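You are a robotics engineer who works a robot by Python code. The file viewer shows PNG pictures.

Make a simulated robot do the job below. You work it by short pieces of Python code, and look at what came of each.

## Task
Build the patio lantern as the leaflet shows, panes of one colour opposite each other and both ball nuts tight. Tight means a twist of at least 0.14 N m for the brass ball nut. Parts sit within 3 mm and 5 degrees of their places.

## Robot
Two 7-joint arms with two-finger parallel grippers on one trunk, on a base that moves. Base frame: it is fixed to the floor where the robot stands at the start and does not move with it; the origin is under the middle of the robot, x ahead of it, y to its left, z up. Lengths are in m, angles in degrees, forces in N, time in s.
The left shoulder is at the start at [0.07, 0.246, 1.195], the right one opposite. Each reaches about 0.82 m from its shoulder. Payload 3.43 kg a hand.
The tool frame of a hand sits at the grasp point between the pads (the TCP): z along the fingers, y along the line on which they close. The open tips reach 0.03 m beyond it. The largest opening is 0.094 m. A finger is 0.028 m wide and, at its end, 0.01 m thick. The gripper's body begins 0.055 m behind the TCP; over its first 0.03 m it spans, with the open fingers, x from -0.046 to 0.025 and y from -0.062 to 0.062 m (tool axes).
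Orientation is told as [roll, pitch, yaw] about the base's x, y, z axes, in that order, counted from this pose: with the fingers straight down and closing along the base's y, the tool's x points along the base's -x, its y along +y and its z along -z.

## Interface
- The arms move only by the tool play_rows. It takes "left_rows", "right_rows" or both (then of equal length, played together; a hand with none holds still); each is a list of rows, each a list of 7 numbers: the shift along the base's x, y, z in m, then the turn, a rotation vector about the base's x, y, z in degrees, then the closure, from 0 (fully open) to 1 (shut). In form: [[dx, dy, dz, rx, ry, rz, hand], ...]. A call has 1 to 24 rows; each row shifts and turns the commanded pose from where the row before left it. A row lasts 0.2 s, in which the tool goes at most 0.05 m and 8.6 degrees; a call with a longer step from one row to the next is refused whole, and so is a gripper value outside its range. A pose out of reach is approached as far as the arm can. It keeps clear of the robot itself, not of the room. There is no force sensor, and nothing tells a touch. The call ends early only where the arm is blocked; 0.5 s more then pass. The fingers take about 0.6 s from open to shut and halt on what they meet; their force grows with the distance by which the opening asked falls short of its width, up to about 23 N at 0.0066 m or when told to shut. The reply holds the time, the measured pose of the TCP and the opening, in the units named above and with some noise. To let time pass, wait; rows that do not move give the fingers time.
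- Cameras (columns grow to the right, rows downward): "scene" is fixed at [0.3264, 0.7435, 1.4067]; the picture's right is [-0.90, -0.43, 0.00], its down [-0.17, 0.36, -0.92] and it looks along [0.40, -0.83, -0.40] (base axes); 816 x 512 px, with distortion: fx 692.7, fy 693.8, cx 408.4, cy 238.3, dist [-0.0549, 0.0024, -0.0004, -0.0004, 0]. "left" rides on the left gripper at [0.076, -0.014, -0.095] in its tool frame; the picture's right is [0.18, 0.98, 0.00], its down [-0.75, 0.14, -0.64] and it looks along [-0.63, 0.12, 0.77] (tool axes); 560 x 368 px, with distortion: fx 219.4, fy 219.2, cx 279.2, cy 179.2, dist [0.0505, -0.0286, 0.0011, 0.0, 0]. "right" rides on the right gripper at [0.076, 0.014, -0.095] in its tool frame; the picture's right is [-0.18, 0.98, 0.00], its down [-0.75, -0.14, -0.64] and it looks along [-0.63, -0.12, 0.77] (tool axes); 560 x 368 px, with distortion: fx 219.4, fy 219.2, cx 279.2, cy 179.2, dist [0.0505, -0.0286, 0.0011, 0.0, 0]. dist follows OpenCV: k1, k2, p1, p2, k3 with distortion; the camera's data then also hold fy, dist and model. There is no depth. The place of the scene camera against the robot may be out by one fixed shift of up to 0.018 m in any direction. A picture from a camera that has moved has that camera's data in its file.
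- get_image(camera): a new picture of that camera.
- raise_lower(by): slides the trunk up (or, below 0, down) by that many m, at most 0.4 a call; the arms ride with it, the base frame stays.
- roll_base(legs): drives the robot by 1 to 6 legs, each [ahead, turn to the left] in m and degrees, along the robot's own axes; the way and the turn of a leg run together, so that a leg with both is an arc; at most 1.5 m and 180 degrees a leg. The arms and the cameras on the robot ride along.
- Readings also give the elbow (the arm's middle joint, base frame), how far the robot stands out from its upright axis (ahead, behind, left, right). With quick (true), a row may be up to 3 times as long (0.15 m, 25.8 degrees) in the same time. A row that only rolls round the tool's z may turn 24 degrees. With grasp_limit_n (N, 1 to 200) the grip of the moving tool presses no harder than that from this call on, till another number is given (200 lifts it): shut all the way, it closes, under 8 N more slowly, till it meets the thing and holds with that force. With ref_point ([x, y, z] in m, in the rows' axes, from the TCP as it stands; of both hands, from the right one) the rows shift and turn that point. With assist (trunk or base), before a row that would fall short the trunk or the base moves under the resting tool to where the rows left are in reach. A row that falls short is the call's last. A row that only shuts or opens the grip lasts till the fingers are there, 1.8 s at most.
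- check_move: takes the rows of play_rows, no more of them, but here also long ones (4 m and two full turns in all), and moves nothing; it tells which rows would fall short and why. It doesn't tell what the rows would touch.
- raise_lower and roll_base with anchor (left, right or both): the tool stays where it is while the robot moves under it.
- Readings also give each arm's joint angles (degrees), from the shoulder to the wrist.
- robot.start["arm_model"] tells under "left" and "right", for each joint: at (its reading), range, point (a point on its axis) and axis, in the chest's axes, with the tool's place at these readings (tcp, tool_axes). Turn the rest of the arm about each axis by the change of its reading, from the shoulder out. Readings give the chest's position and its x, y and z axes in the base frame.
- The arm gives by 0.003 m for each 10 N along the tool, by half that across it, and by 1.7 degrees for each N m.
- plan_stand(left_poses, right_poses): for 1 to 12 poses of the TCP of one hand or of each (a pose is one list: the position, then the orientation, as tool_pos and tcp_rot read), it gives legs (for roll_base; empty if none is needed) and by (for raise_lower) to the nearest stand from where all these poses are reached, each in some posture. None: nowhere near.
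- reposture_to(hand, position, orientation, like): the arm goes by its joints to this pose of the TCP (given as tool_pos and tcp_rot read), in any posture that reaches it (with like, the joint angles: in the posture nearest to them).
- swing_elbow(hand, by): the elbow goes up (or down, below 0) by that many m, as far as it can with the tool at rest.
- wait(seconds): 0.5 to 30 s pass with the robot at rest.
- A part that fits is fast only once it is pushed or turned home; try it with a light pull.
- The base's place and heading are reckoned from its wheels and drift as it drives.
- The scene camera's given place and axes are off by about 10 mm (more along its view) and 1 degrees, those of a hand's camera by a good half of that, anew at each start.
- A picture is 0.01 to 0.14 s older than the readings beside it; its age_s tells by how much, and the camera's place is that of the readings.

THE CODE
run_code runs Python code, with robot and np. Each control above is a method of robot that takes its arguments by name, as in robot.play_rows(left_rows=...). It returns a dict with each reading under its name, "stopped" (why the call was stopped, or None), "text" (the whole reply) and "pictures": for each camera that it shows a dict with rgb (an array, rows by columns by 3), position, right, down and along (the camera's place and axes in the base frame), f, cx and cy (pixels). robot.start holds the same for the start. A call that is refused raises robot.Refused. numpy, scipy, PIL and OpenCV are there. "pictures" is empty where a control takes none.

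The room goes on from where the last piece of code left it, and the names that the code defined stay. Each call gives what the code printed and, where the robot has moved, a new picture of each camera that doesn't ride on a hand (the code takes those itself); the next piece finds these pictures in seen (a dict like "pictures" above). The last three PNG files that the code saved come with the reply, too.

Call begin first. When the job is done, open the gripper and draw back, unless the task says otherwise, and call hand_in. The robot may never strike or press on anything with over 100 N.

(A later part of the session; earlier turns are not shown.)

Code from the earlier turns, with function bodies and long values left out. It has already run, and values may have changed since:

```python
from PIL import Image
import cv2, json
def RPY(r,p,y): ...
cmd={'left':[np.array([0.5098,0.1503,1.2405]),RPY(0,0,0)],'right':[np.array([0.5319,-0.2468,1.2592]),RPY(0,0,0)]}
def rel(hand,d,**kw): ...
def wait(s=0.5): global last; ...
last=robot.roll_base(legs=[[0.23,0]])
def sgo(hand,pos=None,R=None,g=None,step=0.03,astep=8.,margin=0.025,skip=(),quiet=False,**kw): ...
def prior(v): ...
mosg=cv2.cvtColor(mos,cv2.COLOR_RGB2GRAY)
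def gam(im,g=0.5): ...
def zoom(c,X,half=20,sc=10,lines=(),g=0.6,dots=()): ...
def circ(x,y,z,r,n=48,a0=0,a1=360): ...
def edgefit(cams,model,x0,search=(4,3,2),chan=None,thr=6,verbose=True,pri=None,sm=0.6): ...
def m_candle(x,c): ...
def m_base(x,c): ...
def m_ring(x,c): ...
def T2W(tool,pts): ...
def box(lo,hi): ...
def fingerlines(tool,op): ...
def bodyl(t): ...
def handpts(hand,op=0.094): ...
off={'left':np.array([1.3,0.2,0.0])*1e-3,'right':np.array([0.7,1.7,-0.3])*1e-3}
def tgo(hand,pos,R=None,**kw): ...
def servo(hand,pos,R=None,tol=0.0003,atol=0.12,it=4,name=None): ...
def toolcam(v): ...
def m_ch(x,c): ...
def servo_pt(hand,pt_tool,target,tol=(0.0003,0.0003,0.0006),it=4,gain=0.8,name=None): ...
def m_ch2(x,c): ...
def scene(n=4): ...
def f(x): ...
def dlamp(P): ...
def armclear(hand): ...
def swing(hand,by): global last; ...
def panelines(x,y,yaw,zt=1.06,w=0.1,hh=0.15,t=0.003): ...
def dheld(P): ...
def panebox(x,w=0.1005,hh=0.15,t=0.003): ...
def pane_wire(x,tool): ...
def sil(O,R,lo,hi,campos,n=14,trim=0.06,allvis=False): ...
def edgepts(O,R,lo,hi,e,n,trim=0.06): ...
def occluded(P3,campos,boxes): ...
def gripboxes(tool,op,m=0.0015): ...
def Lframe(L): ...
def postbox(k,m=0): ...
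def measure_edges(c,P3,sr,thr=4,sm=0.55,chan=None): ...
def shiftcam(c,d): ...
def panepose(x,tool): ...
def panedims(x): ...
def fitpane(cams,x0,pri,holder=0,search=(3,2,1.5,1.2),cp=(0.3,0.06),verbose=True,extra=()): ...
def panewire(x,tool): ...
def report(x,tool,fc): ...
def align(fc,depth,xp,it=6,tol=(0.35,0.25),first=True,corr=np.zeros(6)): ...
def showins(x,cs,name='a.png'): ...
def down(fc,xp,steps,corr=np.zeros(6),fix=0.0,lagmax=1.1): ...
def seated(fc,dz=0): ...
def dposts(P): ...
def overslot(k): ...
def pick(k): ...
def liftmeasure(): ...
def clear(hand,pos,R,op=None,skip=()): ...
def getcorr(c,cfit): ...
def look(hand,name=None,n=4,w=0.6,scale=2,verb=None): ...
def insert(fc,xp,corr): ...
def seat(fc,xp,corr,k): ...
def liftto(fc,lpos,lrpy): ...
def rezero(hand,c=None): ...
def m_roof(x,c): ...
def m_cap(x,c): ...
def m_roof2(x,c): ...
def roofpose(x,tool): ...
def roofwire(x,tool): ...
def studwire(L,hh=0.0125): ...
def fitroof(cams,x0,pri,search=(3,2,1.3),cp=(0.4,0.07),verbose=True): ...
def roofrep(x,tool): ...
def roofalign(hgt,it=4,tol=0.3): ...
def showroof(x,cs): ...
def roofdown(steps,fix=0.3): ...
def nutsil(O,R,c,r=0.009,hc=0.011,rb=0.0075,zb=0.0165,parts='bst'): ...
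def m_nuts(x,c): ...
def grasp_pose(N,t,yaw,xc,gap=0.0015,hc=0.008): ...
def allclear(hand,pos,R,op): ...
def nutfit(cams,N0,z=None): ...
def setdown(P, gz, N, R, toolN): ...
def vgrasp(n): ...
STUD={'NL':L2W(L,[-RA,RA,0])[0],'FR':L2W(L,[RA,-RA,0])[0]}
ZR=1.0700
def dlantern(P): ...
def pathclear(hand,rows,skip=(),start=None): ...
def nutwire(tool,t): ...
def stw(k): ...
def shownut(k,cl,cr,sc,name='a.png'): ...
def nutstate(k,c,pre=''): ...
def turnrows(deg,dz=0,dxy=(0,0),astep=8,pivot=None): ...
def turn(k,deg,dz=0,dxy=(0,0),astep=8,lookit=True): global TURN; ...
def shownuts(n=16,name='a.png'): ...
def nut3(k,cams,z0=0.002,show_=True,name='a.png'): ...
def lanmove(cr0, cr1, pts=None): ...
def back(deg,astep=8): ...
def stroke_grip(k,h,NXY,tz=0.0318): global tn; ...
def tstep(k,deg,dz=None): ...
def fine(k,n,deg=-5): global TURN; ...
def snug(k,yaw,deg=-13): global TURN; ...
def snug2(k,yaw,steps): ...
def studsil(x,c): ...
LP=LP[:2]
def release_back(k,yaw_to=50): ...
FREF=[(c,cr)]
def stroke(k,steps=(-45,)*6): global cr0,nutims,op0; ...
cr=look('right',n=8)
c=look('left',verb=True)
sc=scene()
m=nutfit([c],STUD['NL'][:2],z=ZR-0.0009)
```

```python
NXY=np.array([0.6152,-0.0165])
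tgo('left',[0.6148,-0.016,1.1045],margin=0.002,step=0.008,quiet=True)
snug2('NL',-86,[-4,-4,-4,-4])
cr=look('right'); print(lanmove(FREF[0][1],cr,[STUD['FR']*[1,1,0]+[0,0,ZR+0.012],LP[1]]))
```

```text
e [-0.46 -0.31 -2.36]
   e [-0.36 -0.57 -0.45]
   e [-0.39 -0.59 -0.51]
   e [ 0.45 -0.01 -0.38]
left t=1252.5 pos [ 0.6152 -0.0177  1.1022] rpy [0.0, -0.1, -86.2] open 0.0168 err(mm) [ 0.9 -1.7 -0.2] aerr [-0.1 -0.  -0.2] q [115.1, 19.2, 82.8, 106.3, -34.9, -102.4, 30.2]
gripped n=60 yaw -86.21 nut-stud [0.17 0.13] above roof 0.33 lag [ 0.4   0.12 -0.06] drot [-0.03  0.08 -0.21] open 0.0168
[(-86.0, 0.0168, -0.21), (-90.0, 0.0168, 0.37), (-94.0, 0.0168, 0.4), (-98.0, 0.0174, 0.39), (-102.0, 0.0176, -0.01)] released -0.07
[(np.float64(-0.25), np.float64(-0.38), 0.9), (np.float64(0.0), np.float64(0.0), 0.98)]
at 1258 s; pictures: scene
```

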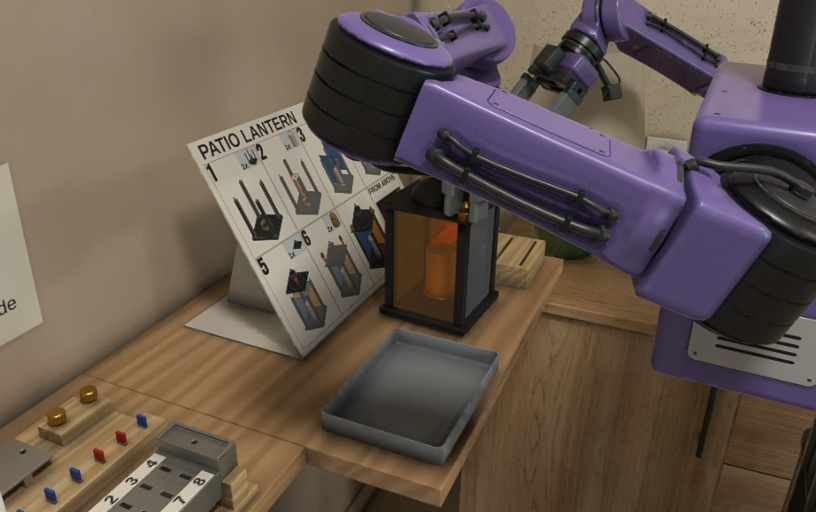

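```python
rel('left',[0,0,0.03],step=0.01,quiet=True)
rel('left',[0,0,0.075],step=0.02,quiet=True)
sgo('left',[0.66,-0.03,1.225],RPY(0,0,0),g=0.0,margin=0.012,step=0.02); armclear('left')
cA=look('left','a.png',verb=True)
sgo('left',[0.62,0.17,1.20],RPY(0,-35,-60),margin=0.02,step=0.025,astep=6); armclear('left')
cB=look('left',verb=True); cC=look('right',n=8,verb=True)
rot=lambda c_: np.ascontiguousarray(gam(c_['rgb'],0.8)[::-1,::-1]).astype(np.uint8)
Image.fromarray(cv2.resize(np.hstack([rot(cB),rot(cC)]),None,fx=1.6,fy=1.6,interpolation=cv2.INTER_CUBIC)).save('b.png')
```

```text
left t=1263.3 pos [ 0.6618 -0.0324  1.2257] rpy [-0.1, 0.3, 0.0] open 0.094 err(mm) [ 1.8 -2.4  0.7] aerr [-0.1  0.3  0. ] q [144.5, 6.0, 62.0, 83.0, -1.9, -101.8, 91.4]
left elbow [0.4774 0.2508 1.4231] arm clearance lantern 0.21
view 880 n 88 med 0.07 dpos [-0.15  0.69  0.12] tool [ 0.6611 -0.031   1.2254] [-0.07  0.2   0.08] tool-cmd [ 1.11 -0.99  0.36]
left t=1266.9 pos [0.6211 0.1683 1.2007] rpy [-0.2, -35.0, -60.2] open 0.094 err(mm) [ 1.1 -1.7  0.7] aerr [-0.1  0.1 -0.3] q [137.2, 75.8, 73.1, 131.3, -36.6, -82.0, 20.5]
left elbow [0.3713 0.5195 1.2614] arm clearance cab 0.07
view 881 n 140 med 0.09 dpos [-0.49  0.63 -0.57] tool [0.6204 0.1694 1.1999] [ -0.32 -34.87 -59.95] tool-cmd [ 0.41 -0.64 -0.13]
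view 882 n 83 med 0.11 dpos [-0.17  0.44 -0.38] tool [ 0.6121 -0.2618  1.1552] [  0.14 -42.18  49.86] tool-cmd [0.11 0.16 0.21]
at 1268 s; pictures: scene, a.png, b.png
```

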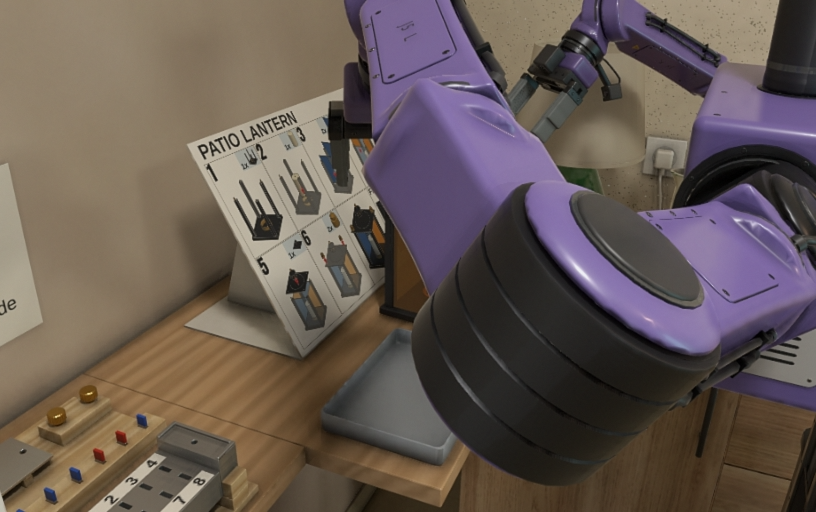

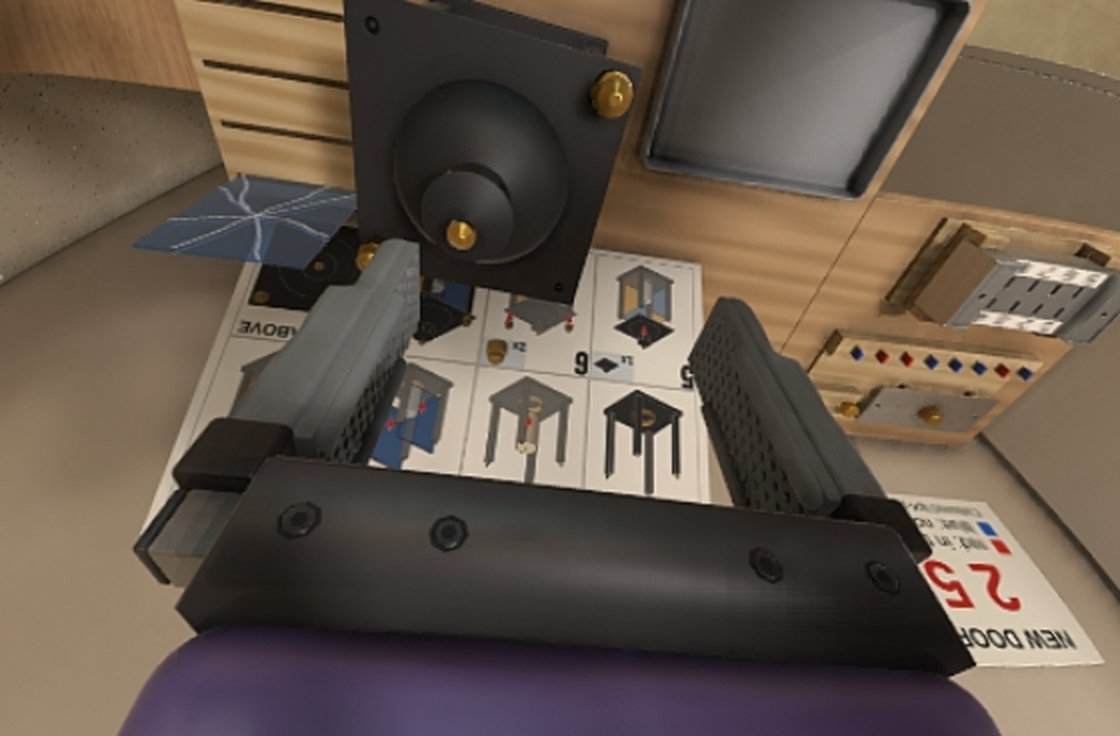

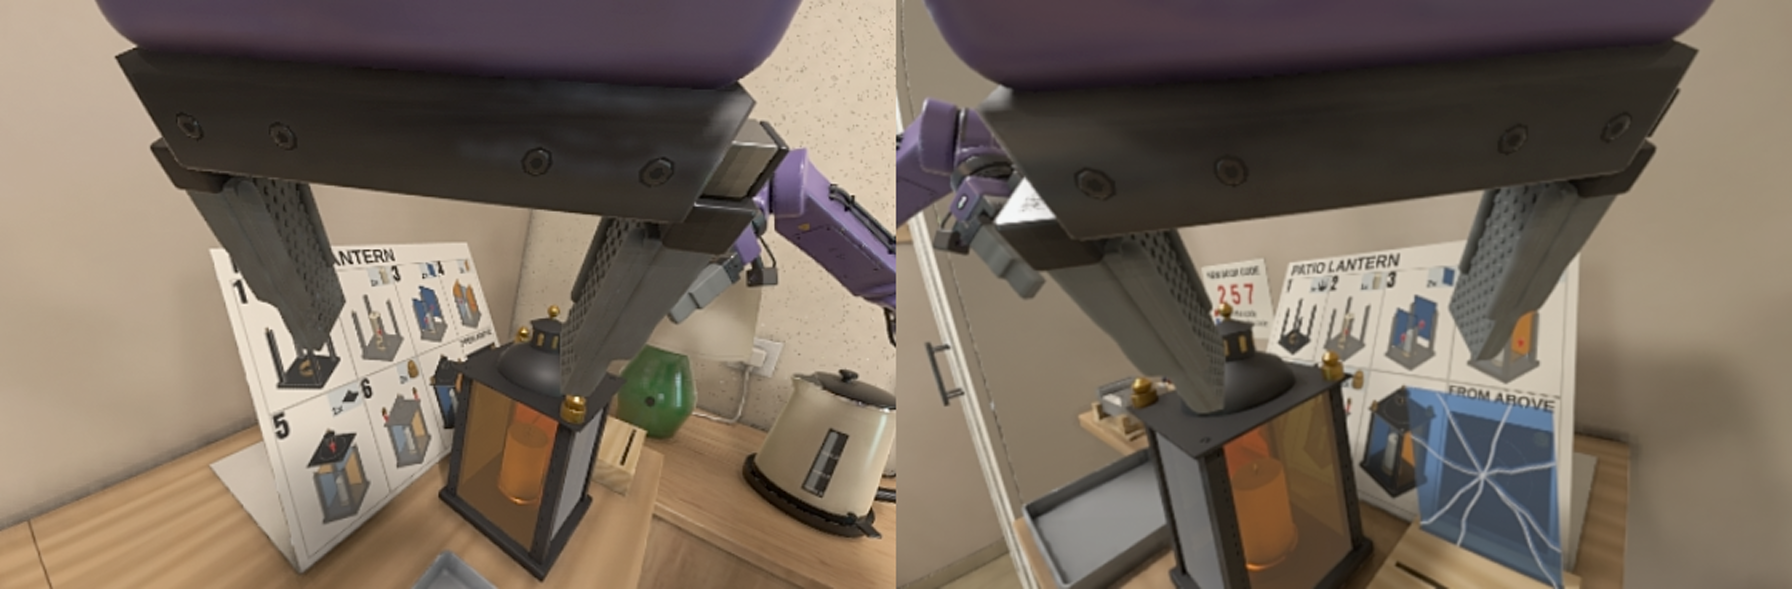

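```python
sgo('left',[0.63,0.17,1.24],RPY(0,0,0),margin=0.02,step=0.025,astep=6); armclear('left')
sgo('right',[0.59,-0.265,1.205],margin=0.02,step=0.015); armclear('right')
wait(2); sc=scene(8)
Image.fromarray(zoom(sc,np.array([0.6689,-0.0746,1.01]),(90,105),4,[],g=0.7).astype(np.uint8)).save('a.png')
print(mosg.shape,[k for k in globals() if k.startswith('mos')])
m_=globals().get('mos',mosg); Image.fromarray(np.clip(m_,0,255).astype(np.uint8)).save('b.png')
print(last['left_opening'],last['right_opening'])
```

```text
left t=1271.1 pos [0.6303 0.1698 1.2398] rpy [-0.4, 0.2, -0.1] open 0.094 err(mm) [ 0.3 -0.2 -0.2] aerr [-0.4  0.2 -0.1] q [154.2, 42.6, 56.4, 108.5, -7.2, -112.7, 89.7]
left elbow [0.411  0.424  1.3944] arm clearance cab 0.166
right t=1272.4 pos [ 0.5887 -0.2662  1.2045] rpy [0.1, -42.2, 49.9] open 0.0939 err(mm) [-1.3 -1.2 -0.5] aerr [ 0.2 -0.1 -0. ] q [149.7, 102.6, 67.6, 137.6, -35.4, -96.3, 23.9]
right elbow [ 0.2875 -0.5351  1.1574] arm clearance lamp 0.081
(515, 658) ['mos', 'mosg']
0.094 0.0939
at 1274 s; pictures: scene, a.png, b.png
```

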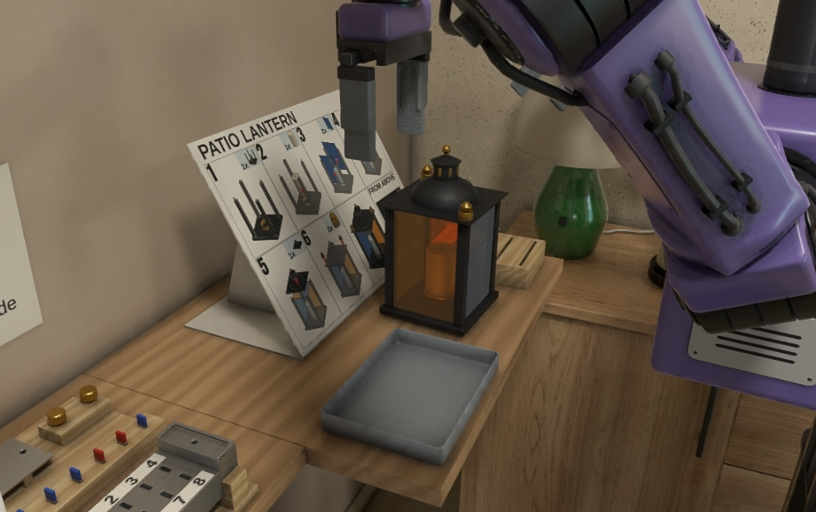

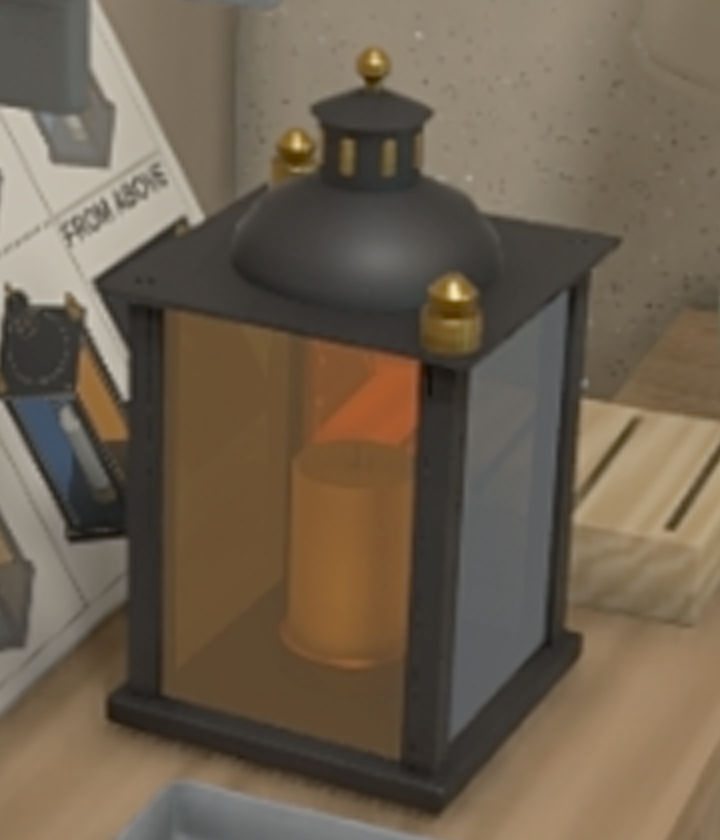

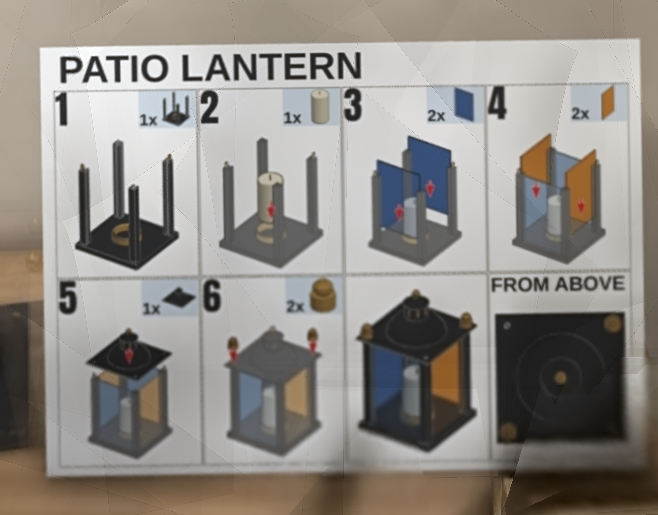

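Request:
hand_in()

```text
Handed in.
```

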